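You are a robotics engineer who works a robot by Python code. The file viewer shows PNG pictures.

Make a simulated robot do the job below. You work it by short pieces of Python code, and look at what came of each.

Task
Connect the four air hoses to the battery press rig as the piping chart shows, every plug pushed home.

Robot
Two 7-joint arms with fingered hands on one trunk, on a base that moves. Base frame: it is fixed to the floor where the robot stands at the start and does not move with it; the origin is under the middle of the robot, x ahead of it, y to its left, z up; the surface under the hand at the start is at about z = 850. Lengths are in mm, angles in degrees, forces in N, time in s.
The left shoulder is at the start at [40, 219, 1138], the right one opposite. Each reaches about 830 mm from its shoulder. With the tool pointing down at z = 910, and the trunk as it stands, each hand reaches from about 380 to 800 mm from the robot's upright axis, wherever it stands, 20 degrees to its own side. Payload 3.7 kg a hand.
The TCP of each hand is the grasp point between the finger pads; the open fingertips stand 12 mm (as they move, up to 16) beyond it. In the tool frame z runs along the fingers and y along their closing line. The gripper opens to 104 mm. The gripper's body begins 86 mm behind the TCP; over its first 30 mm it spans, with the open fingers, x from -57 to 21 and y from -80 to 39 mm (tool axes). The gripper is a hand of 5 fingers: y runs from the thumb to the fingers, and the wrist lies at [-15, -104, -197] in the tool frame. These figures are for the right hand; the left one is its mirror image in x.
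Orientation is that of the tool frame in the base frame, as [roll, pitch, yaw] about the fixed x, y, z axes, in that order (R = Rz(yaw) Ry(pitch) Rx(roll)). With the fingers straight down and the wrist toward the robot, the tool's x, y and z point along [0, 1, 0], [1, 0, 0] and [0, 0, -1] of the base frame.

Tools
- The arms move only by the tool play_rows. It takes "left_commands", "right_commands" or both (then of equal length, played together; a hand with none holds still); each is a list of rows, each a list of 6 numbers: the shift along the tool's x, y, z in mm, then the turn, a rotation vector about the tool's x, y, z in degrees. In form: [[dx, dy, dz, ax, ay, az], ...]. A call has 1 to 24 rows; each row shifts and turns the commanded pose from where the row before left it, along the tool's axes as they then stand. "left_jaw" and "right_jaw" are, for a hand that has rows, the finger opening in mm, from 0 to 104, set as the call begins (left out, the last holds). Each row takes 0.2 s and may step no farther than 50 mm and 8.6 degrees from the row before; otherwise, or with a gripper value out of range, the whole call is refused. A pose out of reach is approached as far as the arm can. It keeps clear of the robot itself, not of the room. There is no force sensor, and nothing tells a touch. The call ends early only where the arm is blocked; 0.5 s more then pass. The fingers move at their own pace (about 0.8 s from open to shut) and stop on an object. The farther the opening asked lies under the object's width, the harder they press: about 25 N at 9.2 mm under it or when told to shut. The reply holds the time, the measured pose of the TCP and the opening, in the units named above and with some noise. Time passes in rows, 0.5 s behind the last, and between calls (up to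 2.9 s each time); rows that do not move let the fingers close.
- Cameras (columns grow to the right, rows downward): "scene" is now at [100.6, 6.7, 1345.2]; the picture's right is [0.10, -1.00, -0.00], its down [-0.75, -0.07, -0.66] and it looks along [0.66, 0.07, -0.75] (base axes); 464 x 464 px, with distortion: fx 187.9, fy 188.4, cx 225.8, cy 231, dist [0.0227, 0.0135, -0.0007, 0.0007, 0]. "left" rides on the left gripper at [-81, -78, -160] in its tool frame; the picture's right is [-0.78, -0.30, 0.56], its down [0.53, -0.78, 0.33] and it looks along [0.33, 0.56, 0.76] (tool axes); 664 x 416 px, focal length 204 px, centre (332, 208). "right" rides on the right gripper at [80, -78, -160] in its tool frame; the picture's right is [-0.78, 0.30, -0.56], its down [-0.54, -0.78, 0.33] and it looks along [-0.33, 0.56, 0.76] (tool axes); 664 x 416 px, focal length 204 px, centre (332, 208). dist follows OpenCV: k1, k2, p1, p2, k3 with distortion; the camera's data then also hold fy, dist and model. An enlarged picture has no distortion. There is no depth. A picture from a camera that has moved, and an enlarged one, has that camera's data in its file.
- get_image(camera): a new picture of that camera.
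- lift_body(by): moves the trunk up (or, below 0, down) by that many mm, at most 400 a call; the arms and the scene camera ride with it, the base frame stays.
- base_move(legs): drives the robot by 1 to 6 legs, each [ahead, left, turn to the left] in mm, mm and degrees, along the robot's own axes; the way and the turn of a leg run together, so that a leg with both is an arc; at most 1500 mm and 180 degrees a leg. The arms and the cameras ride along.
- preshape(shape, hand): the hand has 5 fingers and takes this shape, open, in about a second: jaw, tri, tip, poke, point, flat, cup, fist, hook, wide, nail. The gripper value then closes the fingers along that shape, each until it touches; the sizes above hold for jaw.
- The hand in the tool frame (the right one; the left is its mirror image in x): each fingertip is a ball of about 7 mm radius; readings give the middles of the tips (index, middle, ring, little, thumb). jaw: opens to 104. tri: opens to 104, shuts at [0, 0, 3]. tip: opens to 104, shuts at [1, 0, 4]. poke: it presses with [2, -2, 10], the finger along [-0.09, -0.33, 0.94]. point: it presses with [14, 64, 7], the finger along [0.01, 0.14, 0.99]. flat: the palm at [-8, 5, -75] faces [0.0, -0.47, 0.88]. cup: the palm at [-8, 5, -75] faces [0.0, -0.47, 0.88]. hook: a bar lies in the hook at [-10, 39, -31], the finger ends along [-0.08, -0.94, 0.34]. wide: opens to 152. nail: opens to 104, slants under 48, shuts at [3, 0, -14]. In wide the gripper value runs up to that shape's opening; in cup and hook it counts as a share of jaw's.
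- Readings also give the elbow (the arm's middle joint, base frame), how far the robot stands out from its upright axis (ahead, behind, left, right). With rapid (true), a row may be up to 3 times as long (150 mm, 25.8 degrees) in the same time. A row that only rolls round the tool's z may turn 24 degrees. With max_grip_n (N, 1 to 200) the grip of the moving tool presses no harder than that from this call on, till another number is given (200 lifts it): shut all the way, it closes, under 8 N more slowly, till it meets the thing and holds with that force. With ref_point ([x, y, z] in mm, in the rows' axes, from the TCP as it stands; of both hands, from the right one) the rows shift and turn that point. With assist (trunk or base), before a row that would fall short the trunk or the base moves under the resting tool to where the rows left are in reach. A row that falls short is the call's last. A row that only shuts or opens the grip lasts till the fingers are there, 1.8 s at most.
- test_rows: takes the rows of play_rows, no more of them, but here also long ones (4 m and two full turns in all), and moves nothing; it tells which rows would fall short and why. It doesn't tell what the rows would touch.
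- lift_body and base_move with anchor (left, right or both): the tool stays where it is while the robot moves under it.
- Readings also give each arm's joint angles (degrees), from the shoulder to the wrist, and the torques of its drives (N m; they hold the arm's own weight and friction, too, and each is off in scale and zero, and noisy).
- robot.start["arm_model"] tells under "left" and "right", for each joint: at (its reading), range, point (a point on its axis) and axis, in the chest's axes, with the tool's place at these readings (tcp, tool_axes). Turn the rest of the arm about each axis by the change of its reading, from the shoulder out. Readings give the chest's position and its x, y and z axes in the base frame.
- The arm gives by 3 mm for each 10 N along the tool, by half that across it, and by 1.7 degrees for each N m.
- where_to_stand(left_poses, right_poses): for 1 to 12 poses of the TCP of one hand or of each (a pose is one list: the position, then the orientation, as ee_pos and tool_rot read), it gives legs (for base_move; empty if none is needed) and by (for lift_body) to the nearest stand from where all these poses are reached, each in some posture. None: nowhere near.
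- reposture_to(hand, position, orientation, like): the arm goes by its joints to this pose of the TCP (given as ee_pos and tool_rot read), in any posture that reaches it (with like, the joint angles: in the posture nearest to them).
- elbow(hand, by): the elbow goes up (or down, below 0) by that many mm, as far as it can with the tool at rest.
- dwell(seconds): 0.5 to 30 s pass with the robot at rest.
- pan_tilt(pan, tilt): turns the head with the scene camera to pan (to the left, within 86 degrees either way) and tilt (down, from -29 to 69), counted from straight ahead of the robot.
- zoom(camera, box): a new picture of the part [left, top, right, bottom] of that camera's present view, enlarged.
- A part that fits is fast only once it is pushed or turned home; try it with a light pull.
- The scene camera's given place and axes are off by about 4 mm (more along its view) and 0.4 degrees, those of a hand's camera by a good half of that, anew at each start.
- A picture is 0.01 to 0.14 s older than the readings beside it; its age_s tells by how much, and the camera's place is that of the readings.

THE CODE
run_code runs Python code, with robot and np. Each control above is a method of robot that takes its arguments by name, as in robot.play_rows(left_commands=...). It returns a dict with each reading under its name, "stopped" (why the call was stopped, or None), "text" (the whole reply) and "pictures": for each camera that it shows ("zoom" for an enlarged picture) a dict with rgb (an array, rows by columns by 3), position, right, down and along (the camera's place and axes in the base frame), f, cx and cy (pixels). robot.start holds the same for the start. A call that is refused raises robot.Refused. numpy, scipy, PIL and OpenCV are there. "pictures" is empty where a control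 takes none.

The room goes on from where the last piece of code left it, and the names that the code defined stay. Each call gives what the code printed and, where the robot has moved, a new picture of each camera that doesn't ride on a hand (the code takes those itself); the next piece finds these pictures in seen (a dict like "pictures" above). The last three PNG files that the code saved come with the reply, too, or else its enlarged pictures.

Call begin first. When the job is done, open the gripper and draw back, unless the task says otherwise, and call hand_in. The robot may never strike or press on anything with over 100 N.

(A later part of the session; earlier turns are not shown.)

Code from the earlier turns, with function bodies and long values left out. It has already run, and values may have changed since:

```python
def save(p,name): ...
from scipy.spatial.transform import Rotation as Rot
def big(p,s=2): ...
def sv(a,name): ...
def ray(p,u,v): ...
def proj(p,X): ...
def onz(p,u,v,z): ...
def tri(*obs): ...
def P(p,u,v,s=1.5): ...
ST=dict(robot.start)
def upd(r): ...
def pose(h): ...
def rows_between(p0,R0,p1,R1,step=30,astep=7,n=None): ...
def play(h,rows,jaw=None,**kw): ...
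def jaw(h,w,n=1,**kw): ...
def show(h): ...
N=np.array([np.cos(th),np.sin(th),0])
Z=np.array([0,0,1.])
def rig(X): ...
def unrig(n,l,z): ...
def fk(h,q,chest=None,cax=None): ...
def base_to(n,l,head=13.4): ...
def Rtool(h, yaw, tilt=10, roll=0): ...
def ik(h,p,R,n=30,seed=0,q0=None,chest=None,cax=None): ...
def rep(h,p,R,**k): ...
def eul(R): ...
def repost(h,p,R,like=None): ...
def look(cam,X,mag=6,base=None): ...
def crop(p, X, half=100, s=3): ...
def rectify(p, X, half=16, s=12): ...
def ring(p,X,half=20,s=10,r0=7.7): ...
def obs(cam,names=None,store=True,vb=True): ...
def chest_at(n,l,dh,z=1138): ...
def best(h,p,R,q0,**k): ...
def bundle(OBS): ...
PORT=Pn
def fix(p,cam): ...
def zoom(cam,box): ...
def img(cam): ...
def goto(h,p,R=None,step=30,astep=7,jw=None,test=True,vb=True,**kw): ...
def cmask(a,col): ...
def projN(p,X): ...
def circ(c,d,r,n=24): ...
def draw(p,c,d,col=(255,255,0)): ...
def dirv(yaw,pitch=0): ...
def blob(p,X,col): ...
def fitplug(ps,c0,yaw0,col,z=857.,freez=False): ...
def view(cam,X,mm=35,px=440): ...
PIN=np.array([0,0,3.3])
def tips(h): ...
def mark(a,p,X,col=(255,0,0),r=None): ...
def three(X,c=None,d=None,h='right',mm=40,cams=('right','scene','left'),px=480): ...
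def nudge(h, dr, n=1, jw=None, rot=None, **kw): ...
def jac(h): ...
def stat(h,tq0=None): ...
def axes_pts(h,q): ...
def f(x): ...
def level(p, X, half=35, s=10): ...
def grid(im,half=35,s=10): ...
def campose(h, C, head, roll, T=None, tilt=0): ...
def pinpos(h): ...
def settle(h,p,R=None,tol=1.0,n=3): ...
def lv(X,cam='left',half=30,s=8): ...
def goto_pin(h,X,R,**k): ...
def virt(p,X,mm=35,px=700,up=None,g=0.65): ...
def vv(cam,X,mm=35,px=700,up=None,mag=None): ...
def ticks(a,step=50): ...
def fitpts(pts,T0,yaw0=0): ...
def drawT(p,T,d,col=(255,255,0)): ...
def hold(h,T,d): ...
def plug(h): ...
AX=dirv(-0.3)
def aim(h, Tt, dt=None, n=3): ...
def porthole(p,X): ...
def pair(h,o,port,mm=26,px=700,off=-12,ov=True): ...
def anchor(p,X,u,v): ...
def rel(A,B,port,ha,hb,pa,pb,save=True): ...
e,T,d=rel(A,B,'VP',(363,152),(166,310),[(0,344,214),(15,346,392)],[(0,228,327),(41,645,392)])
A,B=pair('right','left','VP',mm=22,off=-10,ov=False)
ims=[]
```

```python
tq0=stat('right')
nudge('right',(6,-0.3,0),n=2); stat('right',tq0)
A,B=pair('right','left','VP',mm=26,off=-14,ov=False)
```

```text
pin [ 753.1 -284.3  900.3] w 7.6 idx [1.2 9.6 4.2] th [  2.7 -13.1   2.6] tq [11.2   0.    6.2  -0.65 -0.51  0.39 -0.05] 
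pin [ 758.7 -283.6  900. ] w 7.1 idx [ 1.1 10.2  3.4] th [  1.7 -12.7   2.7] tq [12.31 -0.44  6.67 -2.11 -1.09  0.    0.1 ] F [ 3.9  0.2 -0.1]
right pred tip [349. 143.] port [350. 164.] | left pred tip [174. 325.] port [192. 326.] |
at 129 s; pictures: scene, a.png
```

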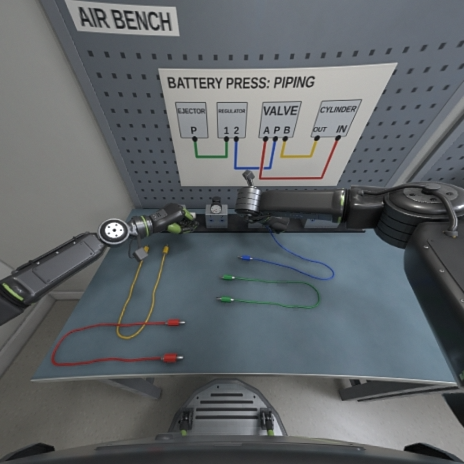

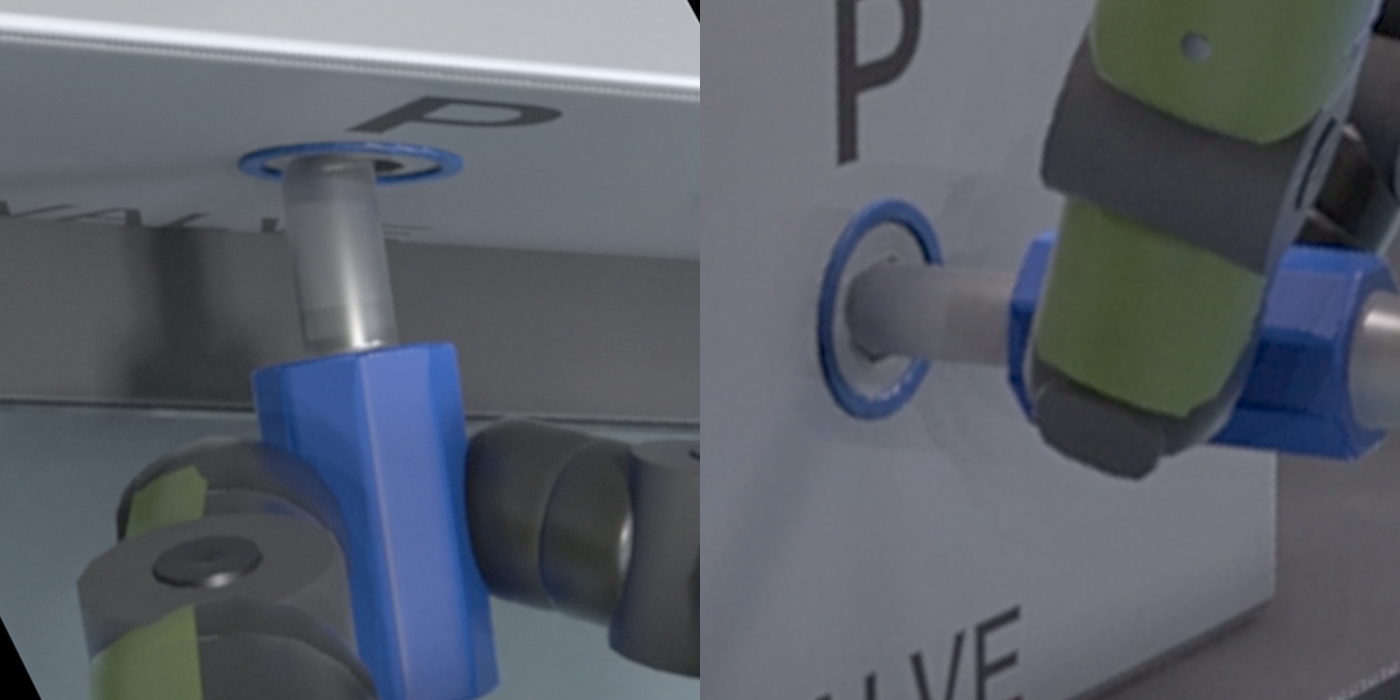

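```python
def turn_about(h,X,rot,dr=(0,0,0),n=2):
    p,R=pose(h); Q=Rot.from_rotvec(np.radians(unrig(*rot))).as_matrix()
    p1=X+Q@(p-X)+unrig(*dr); return play(h,rows_between(p,R,p1,Q@R,n=n))
nudge('right',(-4,0,0),n=1)
turn_about('right',PORT['VP']-N*2,(0,0,-4),(0,-1.0,0)); tq0=stat('right')
A,B=pair('right','left','VP',mm=26,off=-14,ov=False)
```

```text
pin [ 756.3 -283.1  900.3] w 6.9 idx [ 1.4 10.2  4. ] th [  2.6 -13.    3.6] tq [11.34 -0.01  6.05 -1.01 -0.5   0.46 -0.01] 
right pred tip [369. 173.] port [350. 163.] | left pred tip [210. 320.] port [192. 326.] |
at 131 s; pictures: scene, a.png
```

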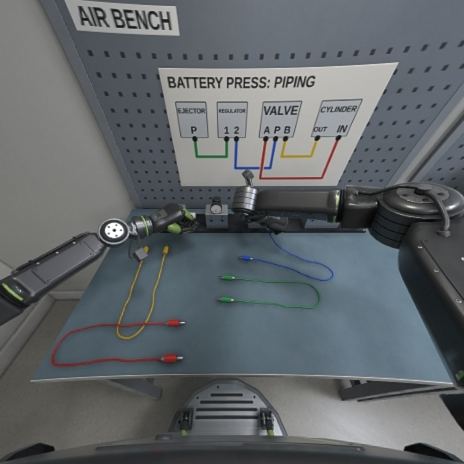

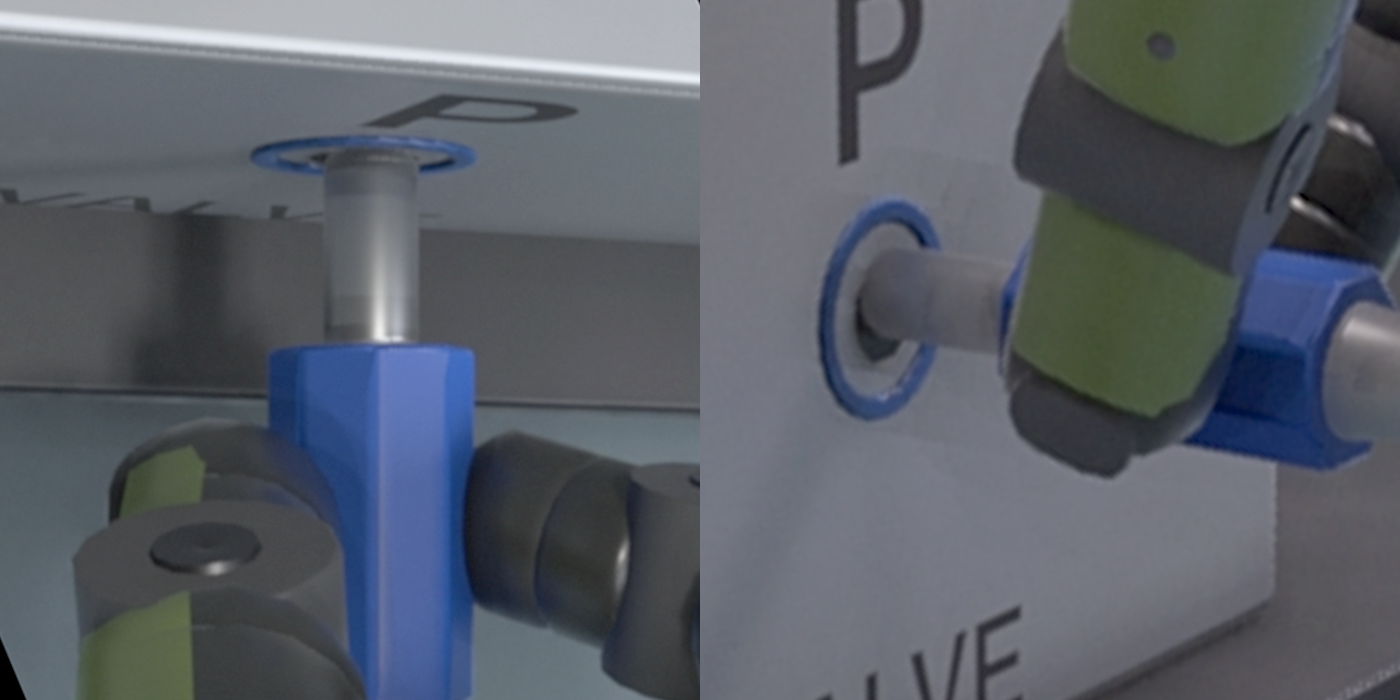

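```python
nudge('right',(0,0,-1.1)); stat('right',tq0)
nudge('right',(4,0,0),n=2); stat('right',tq0)
A,B=pair('right','left','VP',mm=26,off=-14,ov=False)
```

```text
pin [ 756.1 -282.7  899.3] w 6.9 idx [ 1.4 10.2  4. ] th [  2.6 -13.    3.6] tq [11.15 -0.56  5.91 -0.91 -0.57  0.37  0.01] F [ 0.4  0.4 -0.1]
pin [ 759.1 -282.9  899.5] w 6.9 idx [ 1.4 10.2  4. ] th [  2.6 -13.    3.6] tq [11.14 -0.44  6.11 -1.18 -0.67  0.25 -0.03] F [ 1.3  0.4 -0.5]
right pred tip [363. 137.] port [350. 163.] | left pred tip [179. 327.] port [192. 326.] |
at 132 s; pictures: scene, a.png
```

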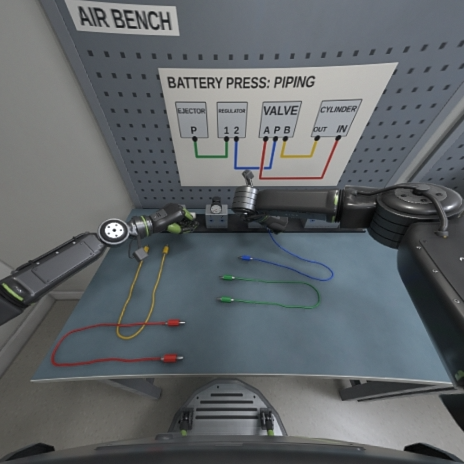

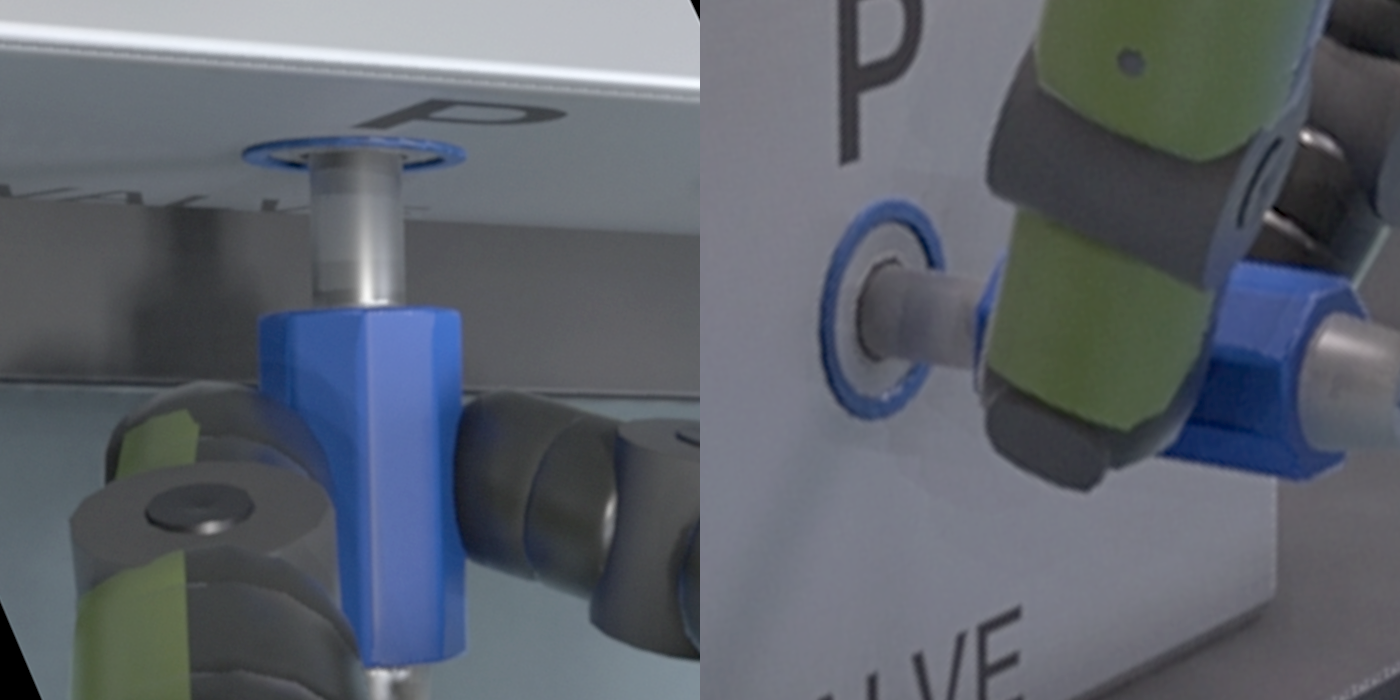

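```python
ims=[]
for i in range(4):
    nudge('right',(3.5,0,0)); stat('right',tq0)
    ims.append(vv('right',PORT['VP']-N*14,26,450,up=N)['rgb'])
sv(np.hstack(ims),'a.png')
```

```text
pin [ 762.5 -284.5  900.3] w 7.2 idx [ 1.4 10.2  4. ] th [  1.8 -12.6   2.9] tq [12.01  0.12  6.34 -1.18 -1.02 -0.13  0.11] F [ 3.6  1.  -0.5]
pin [ 765.3 -283.7  900.3] w 6.2 idx [ 1.4 10.5  3.6] th [  1.3 -12.7   3.3] tq [12.35 -0.07  6.43 -1.67 -0.97 -0.07  0.05] F [ 3.4  0.8 -0.3]
pin [ 765.1 -282.7  900. ] w 6.2 idx [ 1.4 10.5  3.6] th [  1.3 -12.7   3.3] tq [12.38 -0.19  6.57 -2.71 -1.48 -0.41  0.14] F [ 7.1  0.5 -1.3]
pin [ 769.  -283.7  900.1] w 6.2 idx [ 1.4 10.5  3.6] th [ -0.3 -11.8   3.4] tq [13.62  0.9   6.82 -3.51 -2.21 -0.97  0.43] F [12.   0.4 -1.7]
at 135 s; pictures: scene, a.png
```

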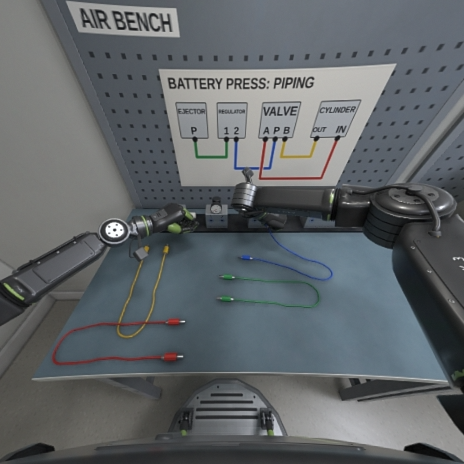

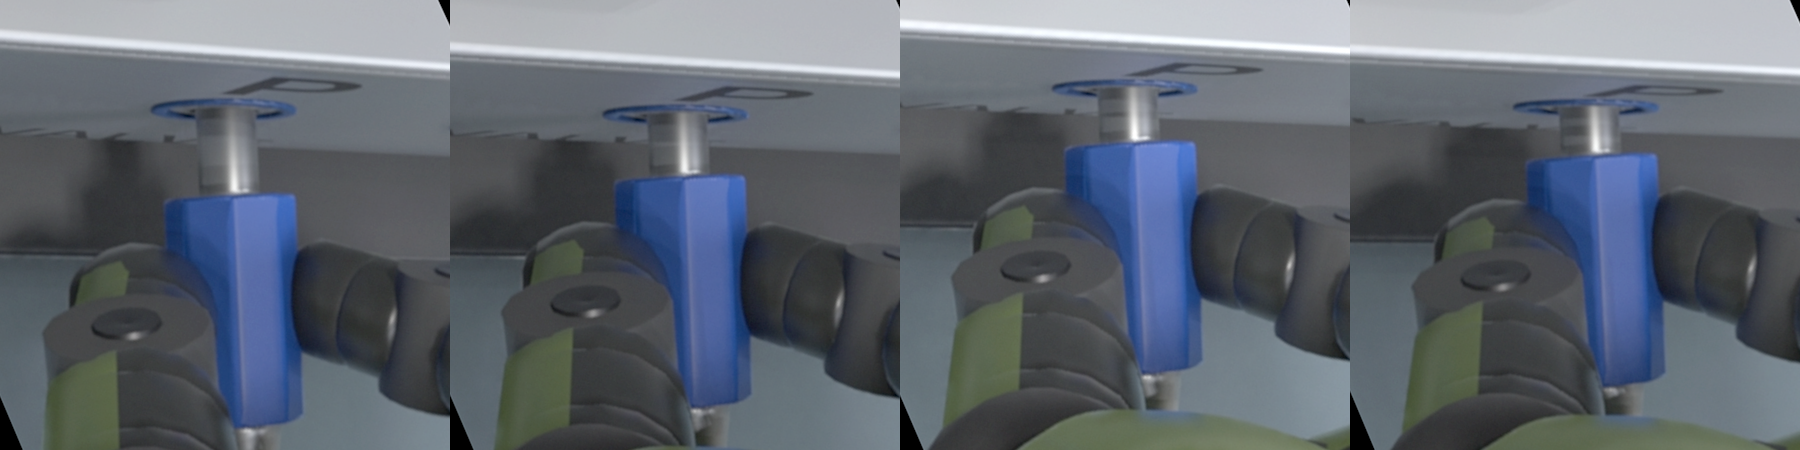

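```python
ims=[]
for dr in [(0,1.5,0),(3,0,0),(3,0,0)]:
    nudge('right',dr); stat('right',tq0)
    ims.append(vv('right',PORT['VP']-N*14,26,450,up=N)['rgb'])
ims.append(vv('left',PORT['VP']-N*14,26,450)['rgb'])
sv(np.hstack(ims),'a.png')
```

```text
pin [ 768.9 -282.6  900.6] w 6.2 idx [ 1.4 10.5  3.6] th [ -0.3 -11.8   3.4] tq [13.23 -0.54  7.18 -3.56 -2.1  -1.1   0.29] F [11.6  1.5 -1.7]
pin [ 771.3 -283.4  901.5] w 6.2 idx [ 1.4 10.5  3.6] th [ -0.3 -11.8   3.4] tq [13.72 -0.31  7.45 -3.84 -2.41 -1.53  0.37] F [14.2  2.  -2.2]
pin [ 774.7 -281.5  901.7] w 5.8 idx [ 1.4 10.5  3.6] th [ -0.3 -11.8   3.4] tq [13.8  -0.81  7.27 -3.5  -2.06 -1.35  0.29] F [12.   2.4 -1.6]
at 136 s; pictures: scene, a.png
```

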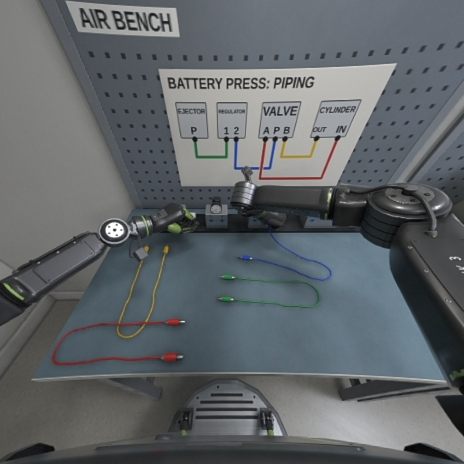

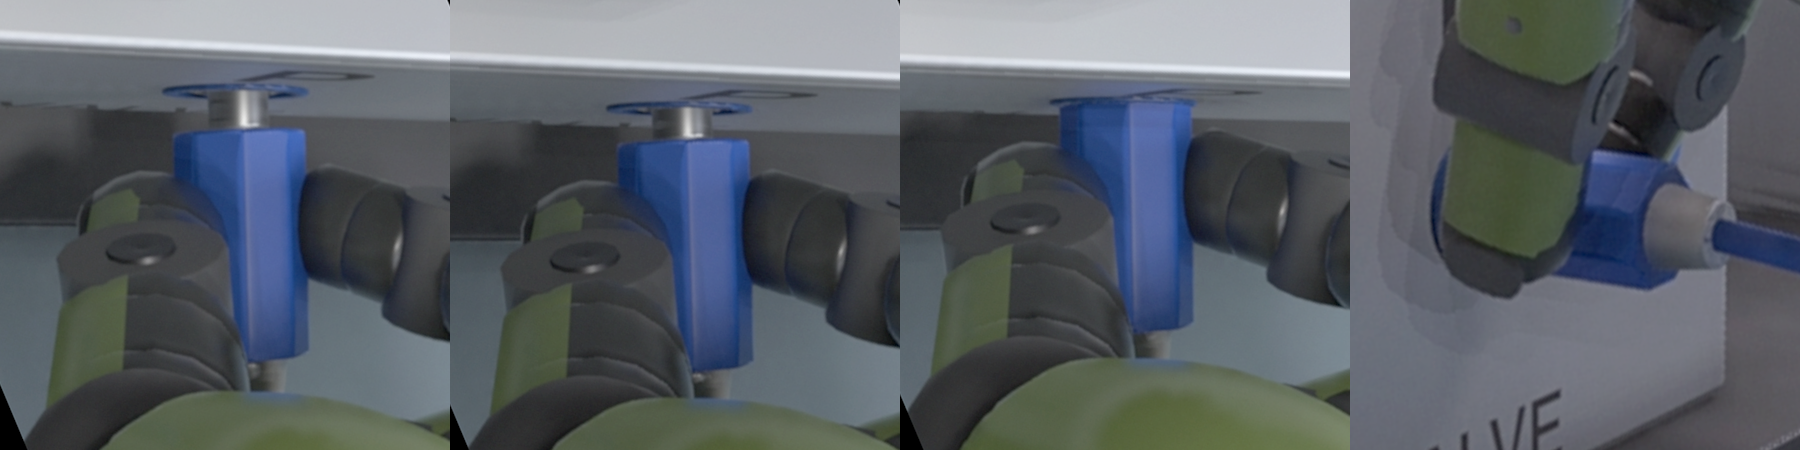

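```python
ims=[]
for dr in [(2,0,0),(-9,0,0),(-4,0,0),(-3,0,0)]:
    nudge('right',dr,n=2); stat('right',tq0)
    ims.append(vv('right',PORT['VP']-N*14,26,450,up=N)['rgb'])
sv(np.hstack(ims),'a.png')
```

```text
pin [ 775.  -281.5  901.8] w 5.8 idx [ 1.4 10.5  3.6] th [ -0.9 -12.1   3. ] tq [13.71  0.53  6.77 -3.13 -2.14 -1.25  0.3 ] F [12.3  1.4 -2. ]
pin [ 773.  -280.6  900.6] w 5.8 idx [ 1.4 10.5  3.6] th [  0.7 -12.2   3.4] tq [11.95  0.18  5.83 -0.78 -0.71  0.04  0.02] F [ 1.9  0.9 -0.4]
pin [ 771.5 -281.5  900. ] w 6.2 idx [1.7 9.5 4.8] th [  1.5 -11.4   2.8] tq [10.26 -1.18  5.71  0.27  0.1   0.64 -0.27] F [-3.7  1.1  0.1]
pin [ 770.7 -283.   899.2] w 6.0 idx [1.7 9.5 4.8] th [  1.5 -11.4   2.8] tq [ 9.85 -0.29  5.17  1.64  0.83  1.44 -0.36] F [-9.4  0.1  1.5]
at 139 s; pictures: scene, a.png
```

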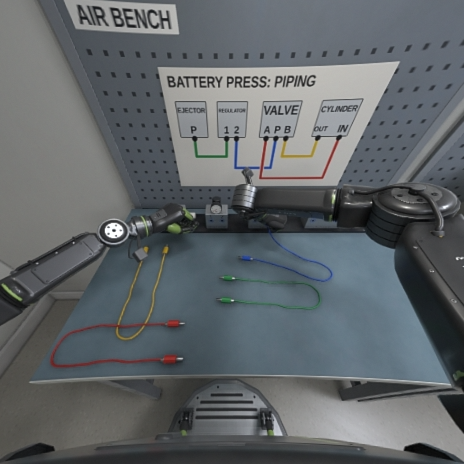

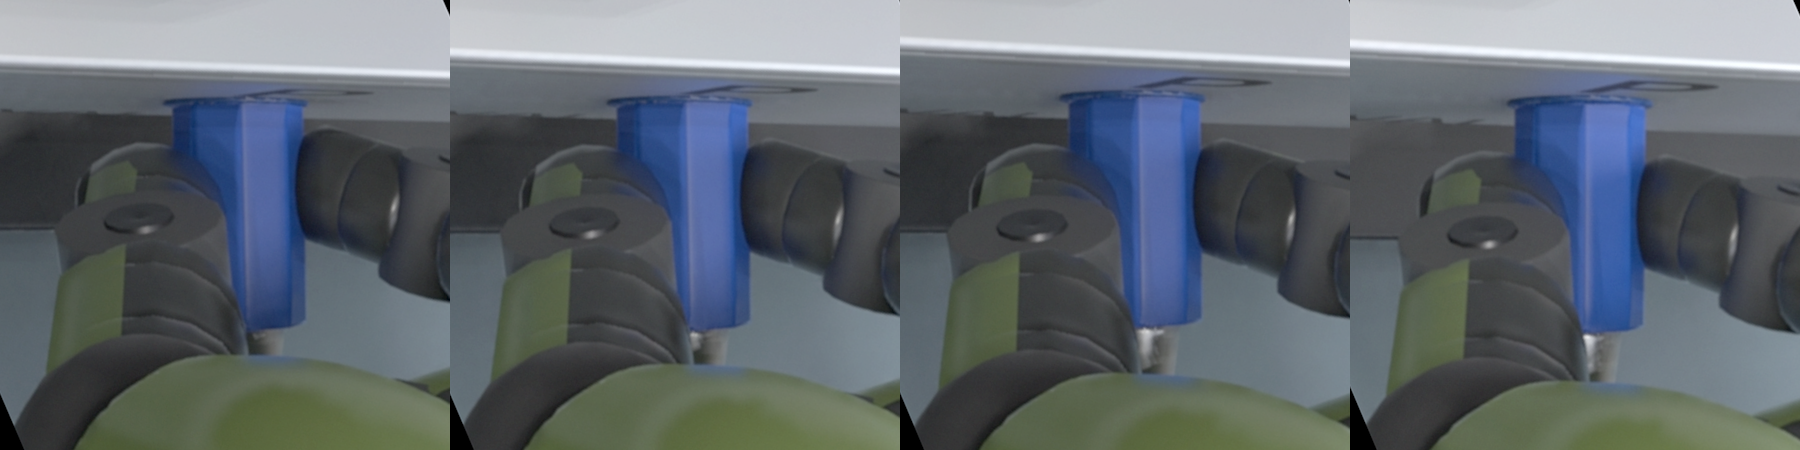

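```python
nudge('right',(5,0,0),n=2); stat('right',tq0)
jaw('right',28,n=2); stat('right',tq0)
nudge('right',(-10,0,25),n=3); nudge('right',(-30,0,35),n=3)
goto_pin('right',unrig(660,-250,930),Rtool('right',80,25),step=20)
S=img('scene')
b2=unrig(650,-195,857)
A=view('right',b2); B=view('scene',b2); ims=[]
for p in (A,B):
    c,y=fitplug([p],b2,75,'b'); ims.append(draw(p,c,dirv(y)))
ims.append(vv('left',PORT['VP']-N*14,30,440)['rgb'])
sv(np.hstack(ims),'a.png')
```

```text
pin [ 773.  -282.1  898.8] w 5.6 idx [ 1.5 10.7  4.7] th [  1.1 -12.3   3.2] tq [11.33  0.31  5.79  0.21 -0.15  0.66 -0.26] F [-2.8  0.4  0.7]
pin [ 770.5 -282.4  898.7] w 28.2 idx [ 0.1 22.2  3.8] th [ -0.3 -21.8   2.5] tq [11.62 -0.29  5.76 -0.81 -0.53  0.39 -0.06] F [0.  0.4 0.2]
right at [ 660.27 -251.15  934.2 ] err [0.5 0.2 1.2] ang 0.3 w 27.7 q [ 106.   49. -117.  121. -132.   49.  -70.]
plug ['right'] [ 648.55 -199.6   857.  ] yaw 81.5 rms 0.14 bias [-0.12]
plug ['scene'] [ 648.27 -200.26  857.  ] yaw 82.6 rms 0.28 bias [-0.04]
at 146 s; pictures: scene, a.png
```

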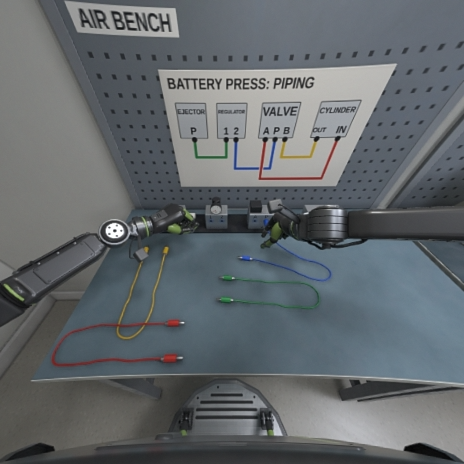

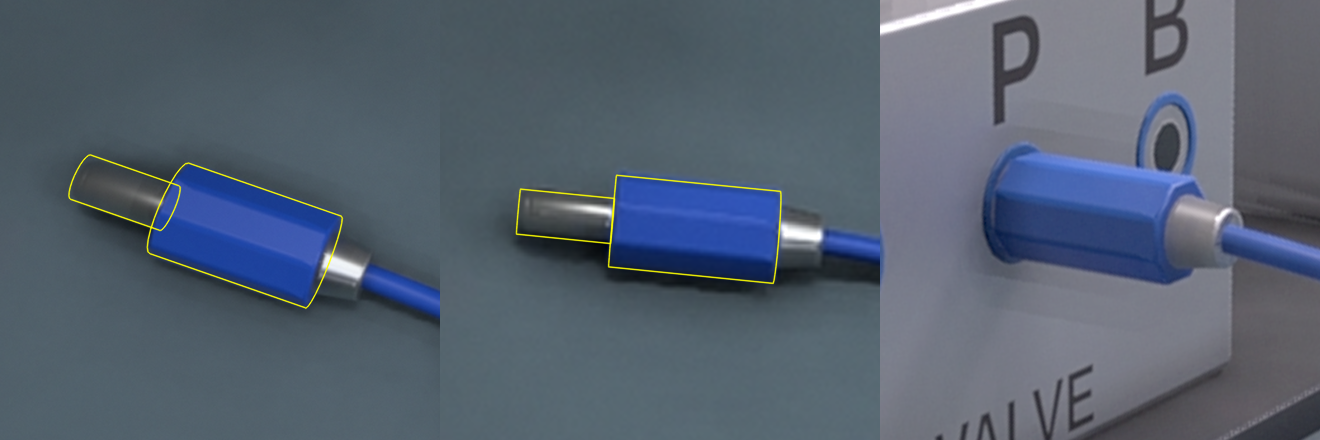

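```python
def descend(h,c,yaw,tilt=25,back=1.0,zstop=857.0):
    R=Rtool(h,yaw,tilt); d=dirv(yaw); tgt=c-d*back-R@PIN
    goto(h,tgt+Z*30,R,jw=28); goto(h,tgt+Z*11,R,step=8); settle(h,tgt+Z*10)
    tq0=stat(h)
    for i in range(9):
        e=rig(tgt-pose(h)[0]); cor=np.clip(e[:2]*0.4,-1,1) if i<3 else (0,0)
        nudge(h,(cor[0],cor[1],-2)); tq=np.array(ST[h+'_joint torques'])
        F=force(h,tq0); z=pinpos(h)[2]
        if (F[2]<-2.2 and z<864) or z<zstop-1.5: break
    stat(h,tq0); return tq0
def force(h,tq0):
    W=np.diag([1,1,1,1.5,5,5,5]); return rig(np.linalg.lstsq(W@jac(h).T,W@(np.array(ST[h+'_joint torques'])-tq0),rcond=None)[0])
def grab(h,tq0):
    jaw(h,0,max_grip_n=6); stat(h,tq0); jaw(h,0,n=2,max_grip_n=25); stat(h,tq0)
    nudge(h,(0,0,30),n=5); stat(h,tq0)
b2=unrig(648.4,-199.8,857)
tq0=descend('right',b2,82)
ps=three(b2,b2,dirv(82))
```

```text
right at [ 649.06 -202.84  887.6 ] err [ 1.  -0.7 -2.4] ang 0.6 w 27.7 q [  97.   40. -116.  120. -142.   53.  -61.]
right at [ 648.66 -203.67  873.1 ] err [ 0.6 -1.5  2.1] ang 0.6 w 27.7 q [  94.   40. -116.  119. -146.   52.  -60.]
pin [ 649.  -200.6  867.1] w 27.7 idx [ 0.1 22.2  3.8] th [ -0.3 -21.8   2.5] tq [ 9.24  0.36  6.84  0.26 -0.48 -0.06 -0.06] 
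pin [ 648.4 -202.5  859.7] w 27.7 idx [ 0.1 22.2  3.8] th [ -0.3 -21.8   2.5] tq [ 8.82 -0.96  6.56  0.16 -0.45 -0.11 -0.1 ] F [ 1.2  1.5 -2.2]
at 151 s; pictures: scene, a.png
```

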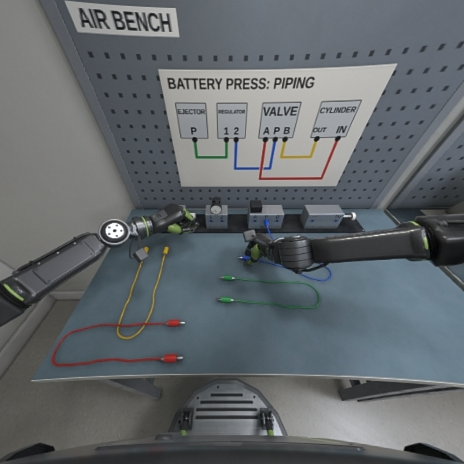

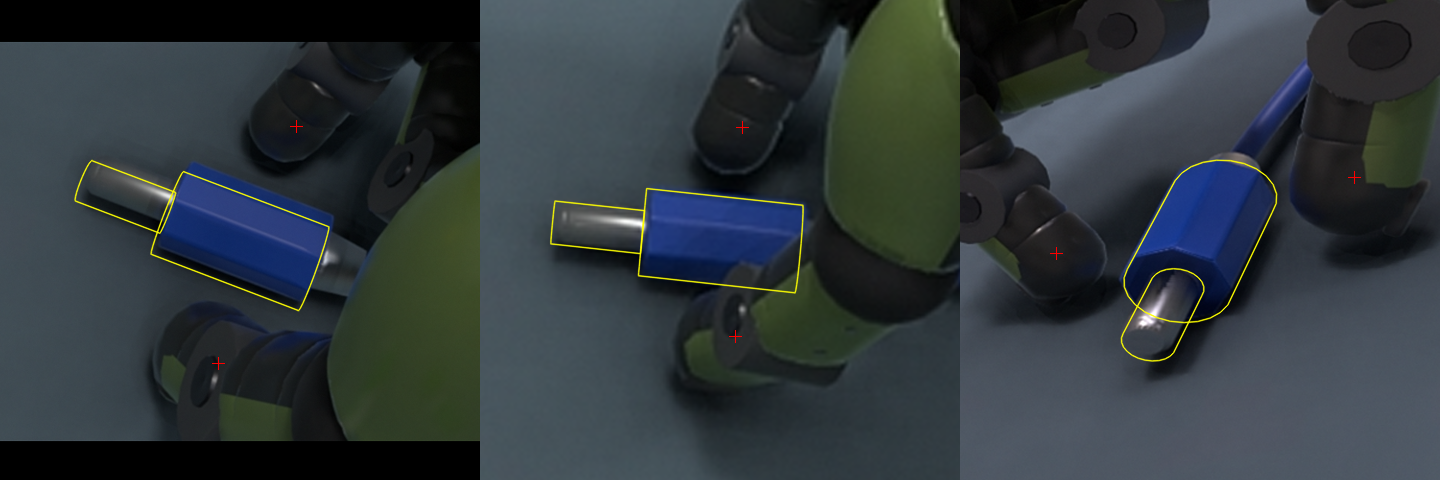

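```python
def wr(h,tq0): return np.linalg.norm((np.array(ST[h+'_joint torques'])-tq0)[4:])
for i in range(3):
    nudge('right',(0,0,-1.5)); stat('right',tq0); print(wr('right',tq0))
    if wr('right',tq0)>0.25: break
grab('right',tq0)
pin=pinpos('right'); ps=three(pin,pin+dirv(82),dirv(82))
```

```text
pin [ 648.3 -202.3  859.6] w 27.7 idx [ 0.1 22.2  3.8] th [ -0.3 -21.8   2.5] tq [ 8.32 -0.82  6.24  0.21 -0.32 -0.05 -0.12] F [ 0.8  1.2 -2.9]
0.17117242768623686
pin [ 648.3 -202.3  859.4] w 28.6 idx [ 0.1 22.2  3.8] th [ -0.3 -21.8   2.5] tq [ 7.62 -1.12  4.59 -0.05 -0.13 -0.04 -0.24] F [ 1.6  2.  -6.3]
0.3940812099047606
pin [ 648.7 -201.3  859.7] w 9.1 idx [ 0.8 10.2  4.3] th [  2.3 -14.8   2.9] tq [ 7.49 -0.11  4.89 -0.49 -0.33  0.29 -0.16] F [ 2.4  0.7 -5.7]
pin [ 649.2 -201.3  859.4] w 7.3 idx [0.7 8.7 3.5] th [  2.3 -12.8   3.4] tq [ 7.53 -0.1   5.27  0.15 -0.34  0.26 -0.1 ] F [ 1.  0. -4.]
pin [ 649.  -201.4  885.4] w 8.4 idx [ 2.4 10.1  4. ] th [  1.1 -12.7   2.7] tq [ 9.22 -0.28  7.15  0.09 -0.47 -0.05 -0.05] F [ 0.6  0.5 -0.5]
at 156 s; pictures: scene, a.png
```

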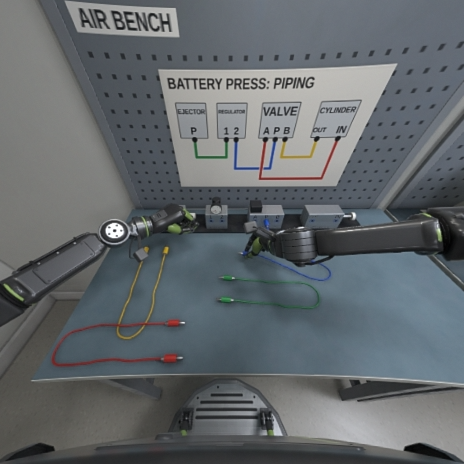

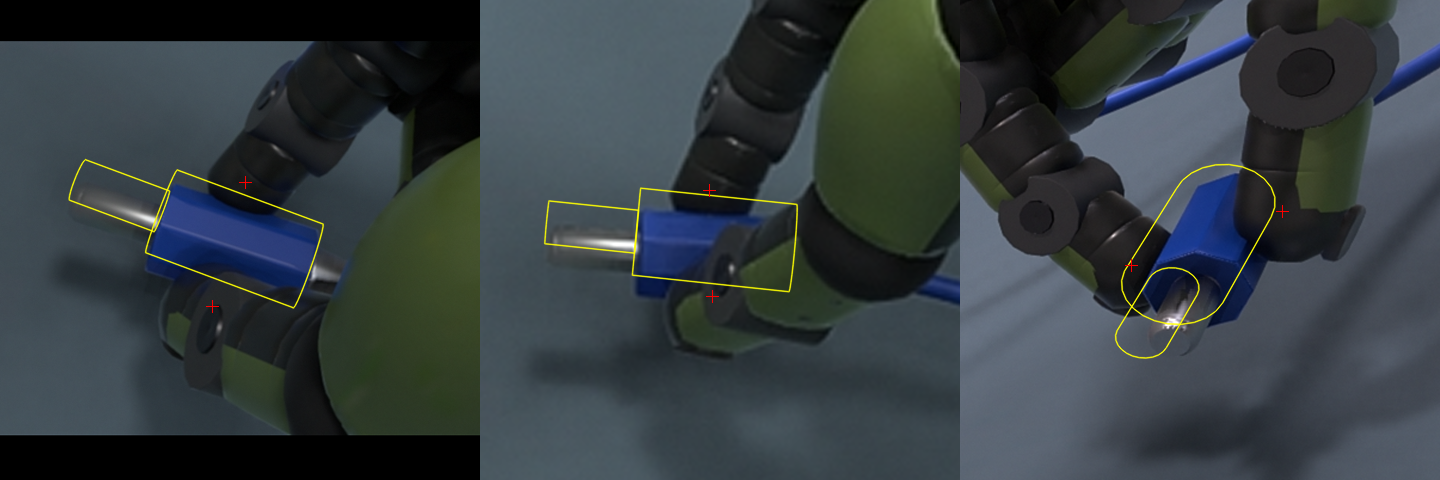

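```python
p,R=campose('left',unrig(600,215,1000),-55,42,PORT['R2']); 
p=p+unrig(-25,0,0)
goto('left',p,R)
goto_pin('right',unrig(680,-170,905),Rtool('right',45,25,5),step=15,astep=5)
goto_pin('right',PORT['R2']-50*N,Rtool('right',0,25,12),step=15,astep=5)
stat('right')
X=pinpos('right')+N*14
A=vv('right',X,38,up=N); B=vv('left',X,38)
sv(np.hstack([A['rgb'],B['rgb']]),'a.png')
```

```text
tcp [761. 126. 933.] wrist [ 653.  306. 1010.] px [418. 163.]
left at [737.72 128.33 935.7 ] err [1.7 2.  2.4] ang 0.1 w 0.0 q [ 38.  56. -33.  80. 133. -47. -74.]
right at [ 678.8  -172.51  907.1 ] err [-0.4 -1.3 -0.9] ang 0.3 w 8.3 q [  95.   23. -105.  110. -129.   84.  -33.]
right at [ 736.8  -120.22  902.  ] err [0.1 0.9 1.6] ang 0.4 w 8.2 q [  89.   -2.  -97.   69. -117.  101.  -10.]
pin [ 738.2 -119.6  899.1] w 8.2 idx [ 2.4 10.1  4. ] th [  3.1 -12.9   2.6] tq [11.    0.1   5.9  -0.13 -0.44  0.27 -0.03]
at 163 s; pictures: scene, a.png
```

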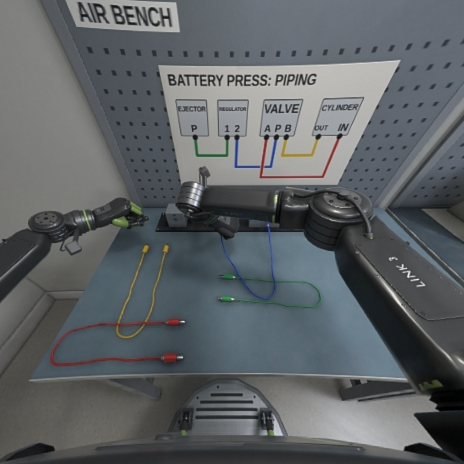

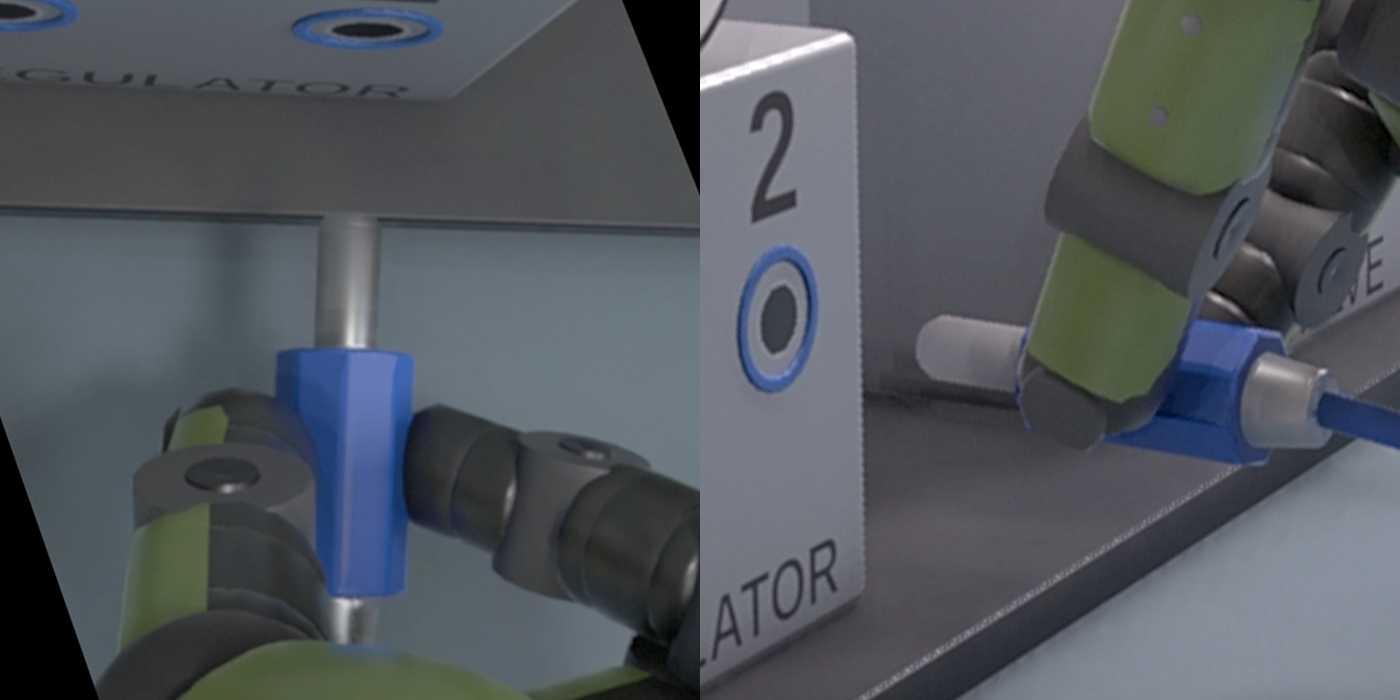

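```python
e,T,d=rel(A,B,'R2',(367,29),(79,320),[(0,351,213),(15,345,355),(41,340,594)],[(0,229,345),(41,561,398),(48,621,409)],save=False)
hold('right',T,d)
aim('right',PORT['R2']-AX*4,AX); tq0=stat('right')
A,B=pair('right','left','R2',mm=26,off=-14,ov=False)
```

```text
tip [ 767.3 -118.6  897.6] yaw -2.0 pitch 0.6 res [-0.1  0.1  0.  -0.5 -0.4 -0.5  0.2 -0.   0.4  0.   0.4 -0.1]
to hole [20.7 -1.9 -0.1]
in hand (array([25.82, -0.65, 16.98]), array([0.92, 0.03, 0.4 ]))
tip now [ 782.3 -122.6  896.5] dir [ 1.   -0.01  0.01]
pin [ 753.2 -124.4  898. ] w 7.8 idx [ 2.4 10.1  4. ] th [  4.7 -12.8   3. ] tq [11.54  0.35  5.53 -0.23 -0.44  0.33  0.  ] 
right pred tip [375. 243.] port [350. 163.] | left pred tip [270. 341.] port [190. 326.] |
at 165 s; pictures: scene, a.png
```

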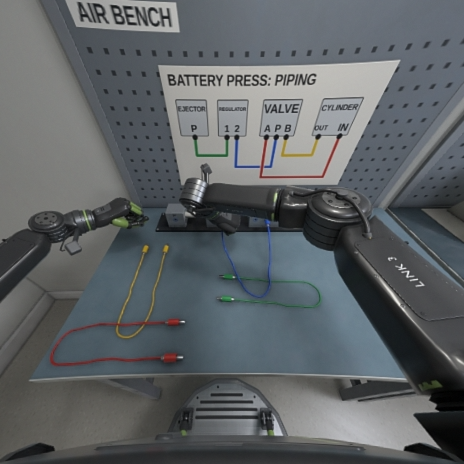

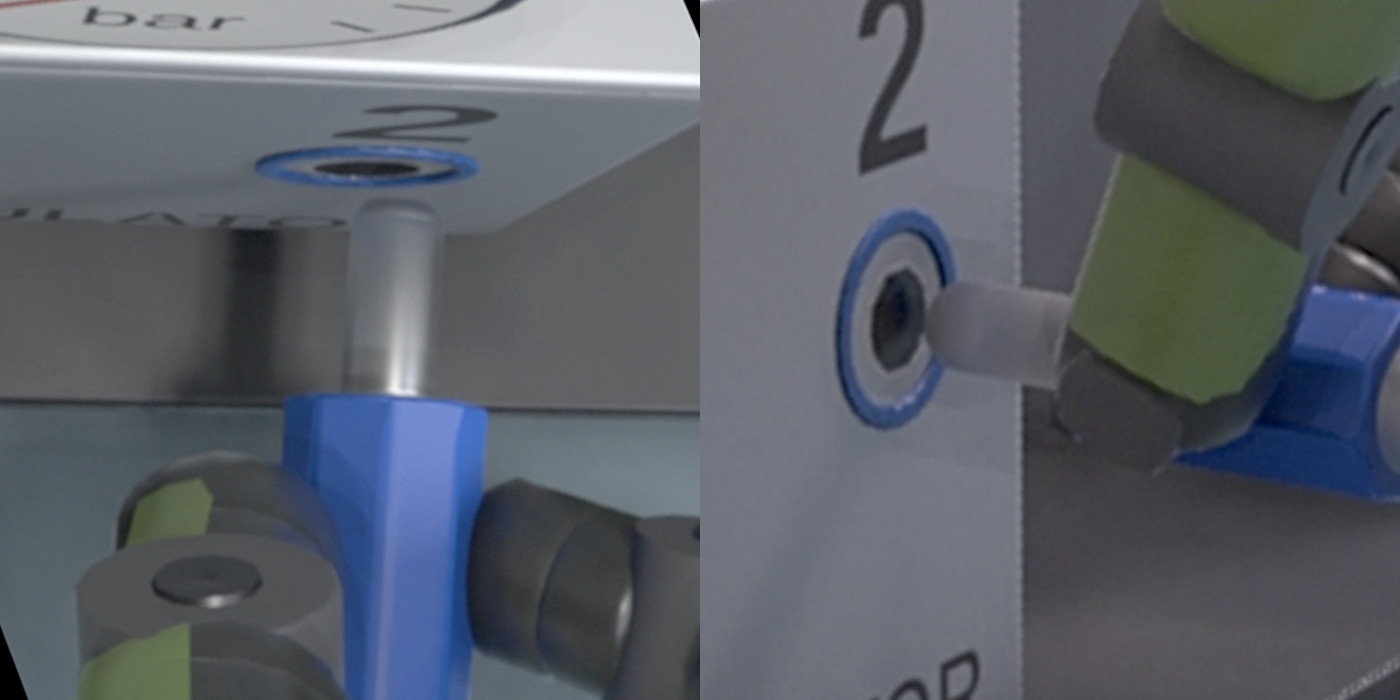

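```python
def tipoff(A,B,port,ha,hb,ta,tb):
    A2=anchor(A,PORT[port],*ha); B2=anchor(B,PORT[port],*hb)
    T,r=tri((A2,*ta),(B2,*tb)); e=rig(PORT[port]-T); print('to hole',e.round(1),'res',r.round(2)); return e
e=tipoff(A,B,'R2',(368,168),(198,319),(397,206),(244,326))
nudge('right',(1,e[1],e[2])); stat('right',tq0)
A,B=pair('right','left','R2',mm=26,off=-14,ov=False)
```

```text
to hole [2.7 2.3 0.7] res [0.03 0.03]
pin [ 755.4 -120.3  899.8] w 7.8 idx [ 2.4 10.1  4. ] th [  3.  -13.    3.2] tq [11.92 -0.58  5.61 -0.4  -0.41  0.35  0.02] F [-0.6  0.4  0.9]
right pred tip [325. 209.] port [350. 163.] | left pred tip [216. 327.] port [190. 326.] |
at 165 s; pictures: scene, a.png
```

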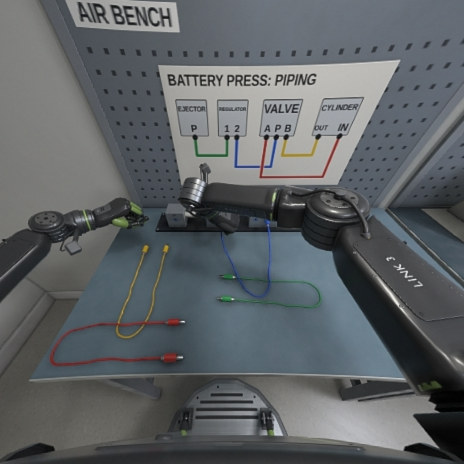

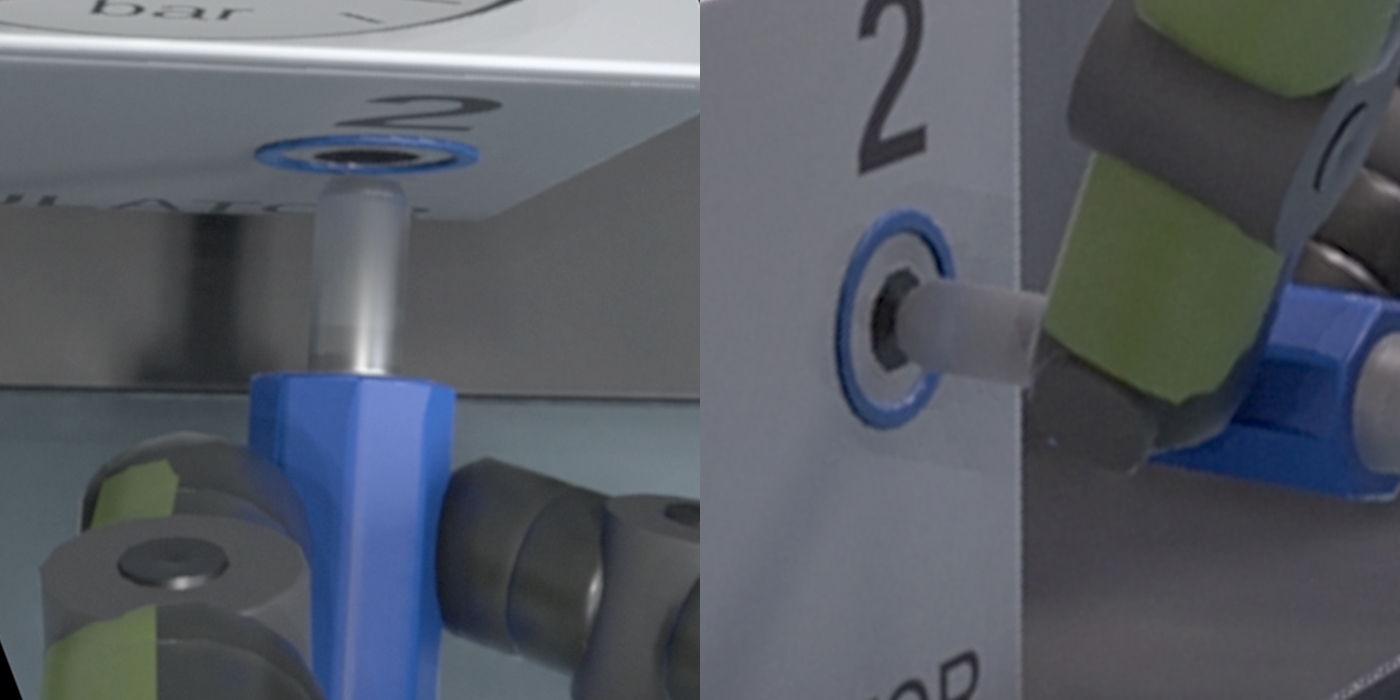

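```python
nudge('right',(5,-0.2,0),n=2); stat('right',tq0)
A,B=pair('right','left','R2',mm=26,off=-14,ov=False,px=560)
```

```text
pin [ 761.5 -121.   901.2] w 7.8 idx [ 2.4 10.1  4. ] th [  3.  -13.    3.2] tq [11.52 -0.03  5.18 -0.64 -0.55  0.19 -0.05] F [ 1.   0.2 -0.6]
right pred tip [271. 100.] port [280. 130.] | left pred tip [122. 237.] port [152. 261.] |
at 166 s; pictures: scene, a.png
```

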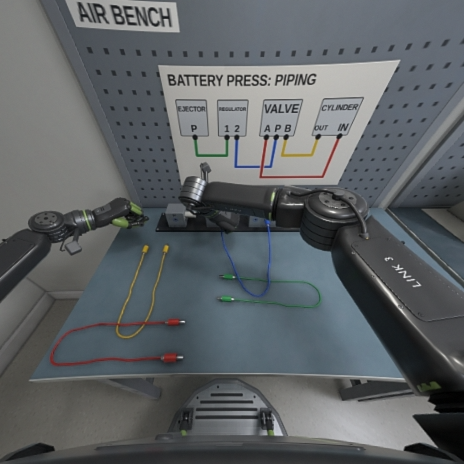

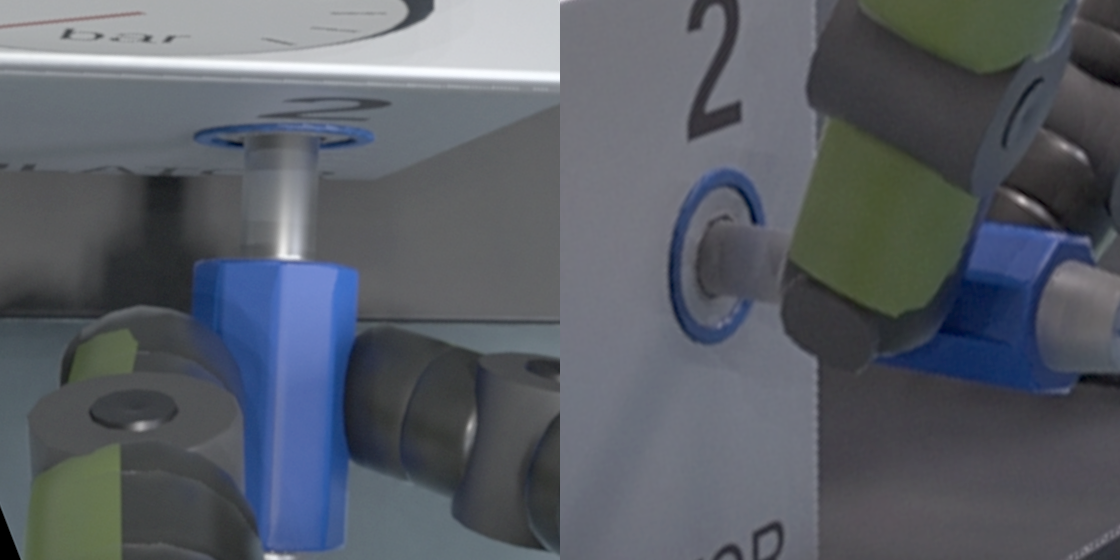

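```python
def push(h,port,tq0,steps,fmax=18,px=360):
    ims=[]
    for dr in steps:
        nudge(h,dr if hasattr(dr,'__len__') else (dr,0,0)); F=force(h,tq0)
        print('pin',rig(pinpos(h)).round(1),'F',F.round(1),'w',ST[h+'_grip_width'])
        ims.append(vv(h,PORT[port]-N*14,24,px,up=N)['rgb'])
        if F[0]>fmax: break
    sv(np.hstack(ims[-5:]),'a.png')
push('right','R2',tq0,[4,4,4,3,3])
```

```text
pin [ 763.7 -121.6  898.5] F [ 3.4  0.1 -1.5] w 7.8
pin [ 766.8 -121.6  899.5] F [ 3.7 -0.2 -1.3] w 7.1
pin [ 768.6 -121.3  899.1] F [ 6.8  0.5 -1.4] w 7.1
pin [ 768.9 -121.1  900.1] F [10.4  1.  -2.8] w 7.1
pin [ 772.1 -121.   899.8] F [13.3  2.1 -2.7] w 7.1
at 169 s; pictures: scene, a.png
```

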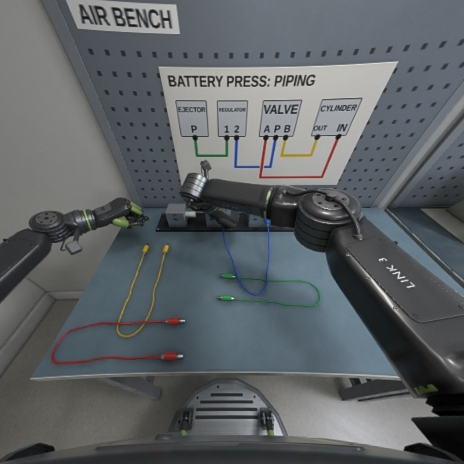

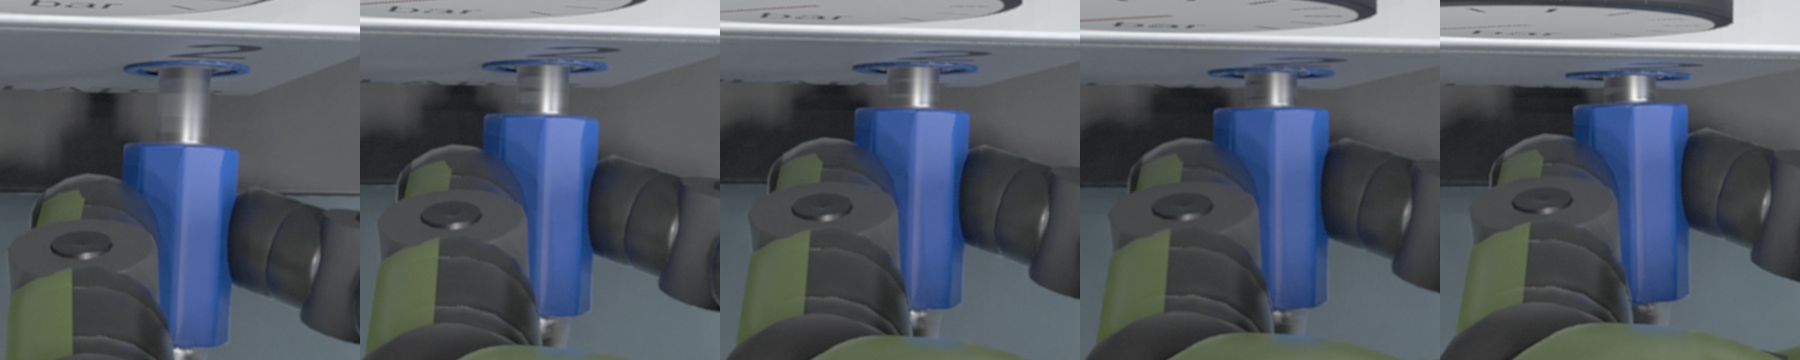

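```python
push('right','R2',tq0,[2.5,2.5,2])
```

```text
pin [ 775.  -122.1  900.5] F [11.4  2.4 -3. ] w 7.2
pin [ 777.4 -121.   899. ] F [14.3  3.2 -2.3] w 7.1
pin [ 777.3 -120.   899.9] F [14.4  1.7 -3.7] w 7.1
at 171 s; pictures: scene, a.png
```

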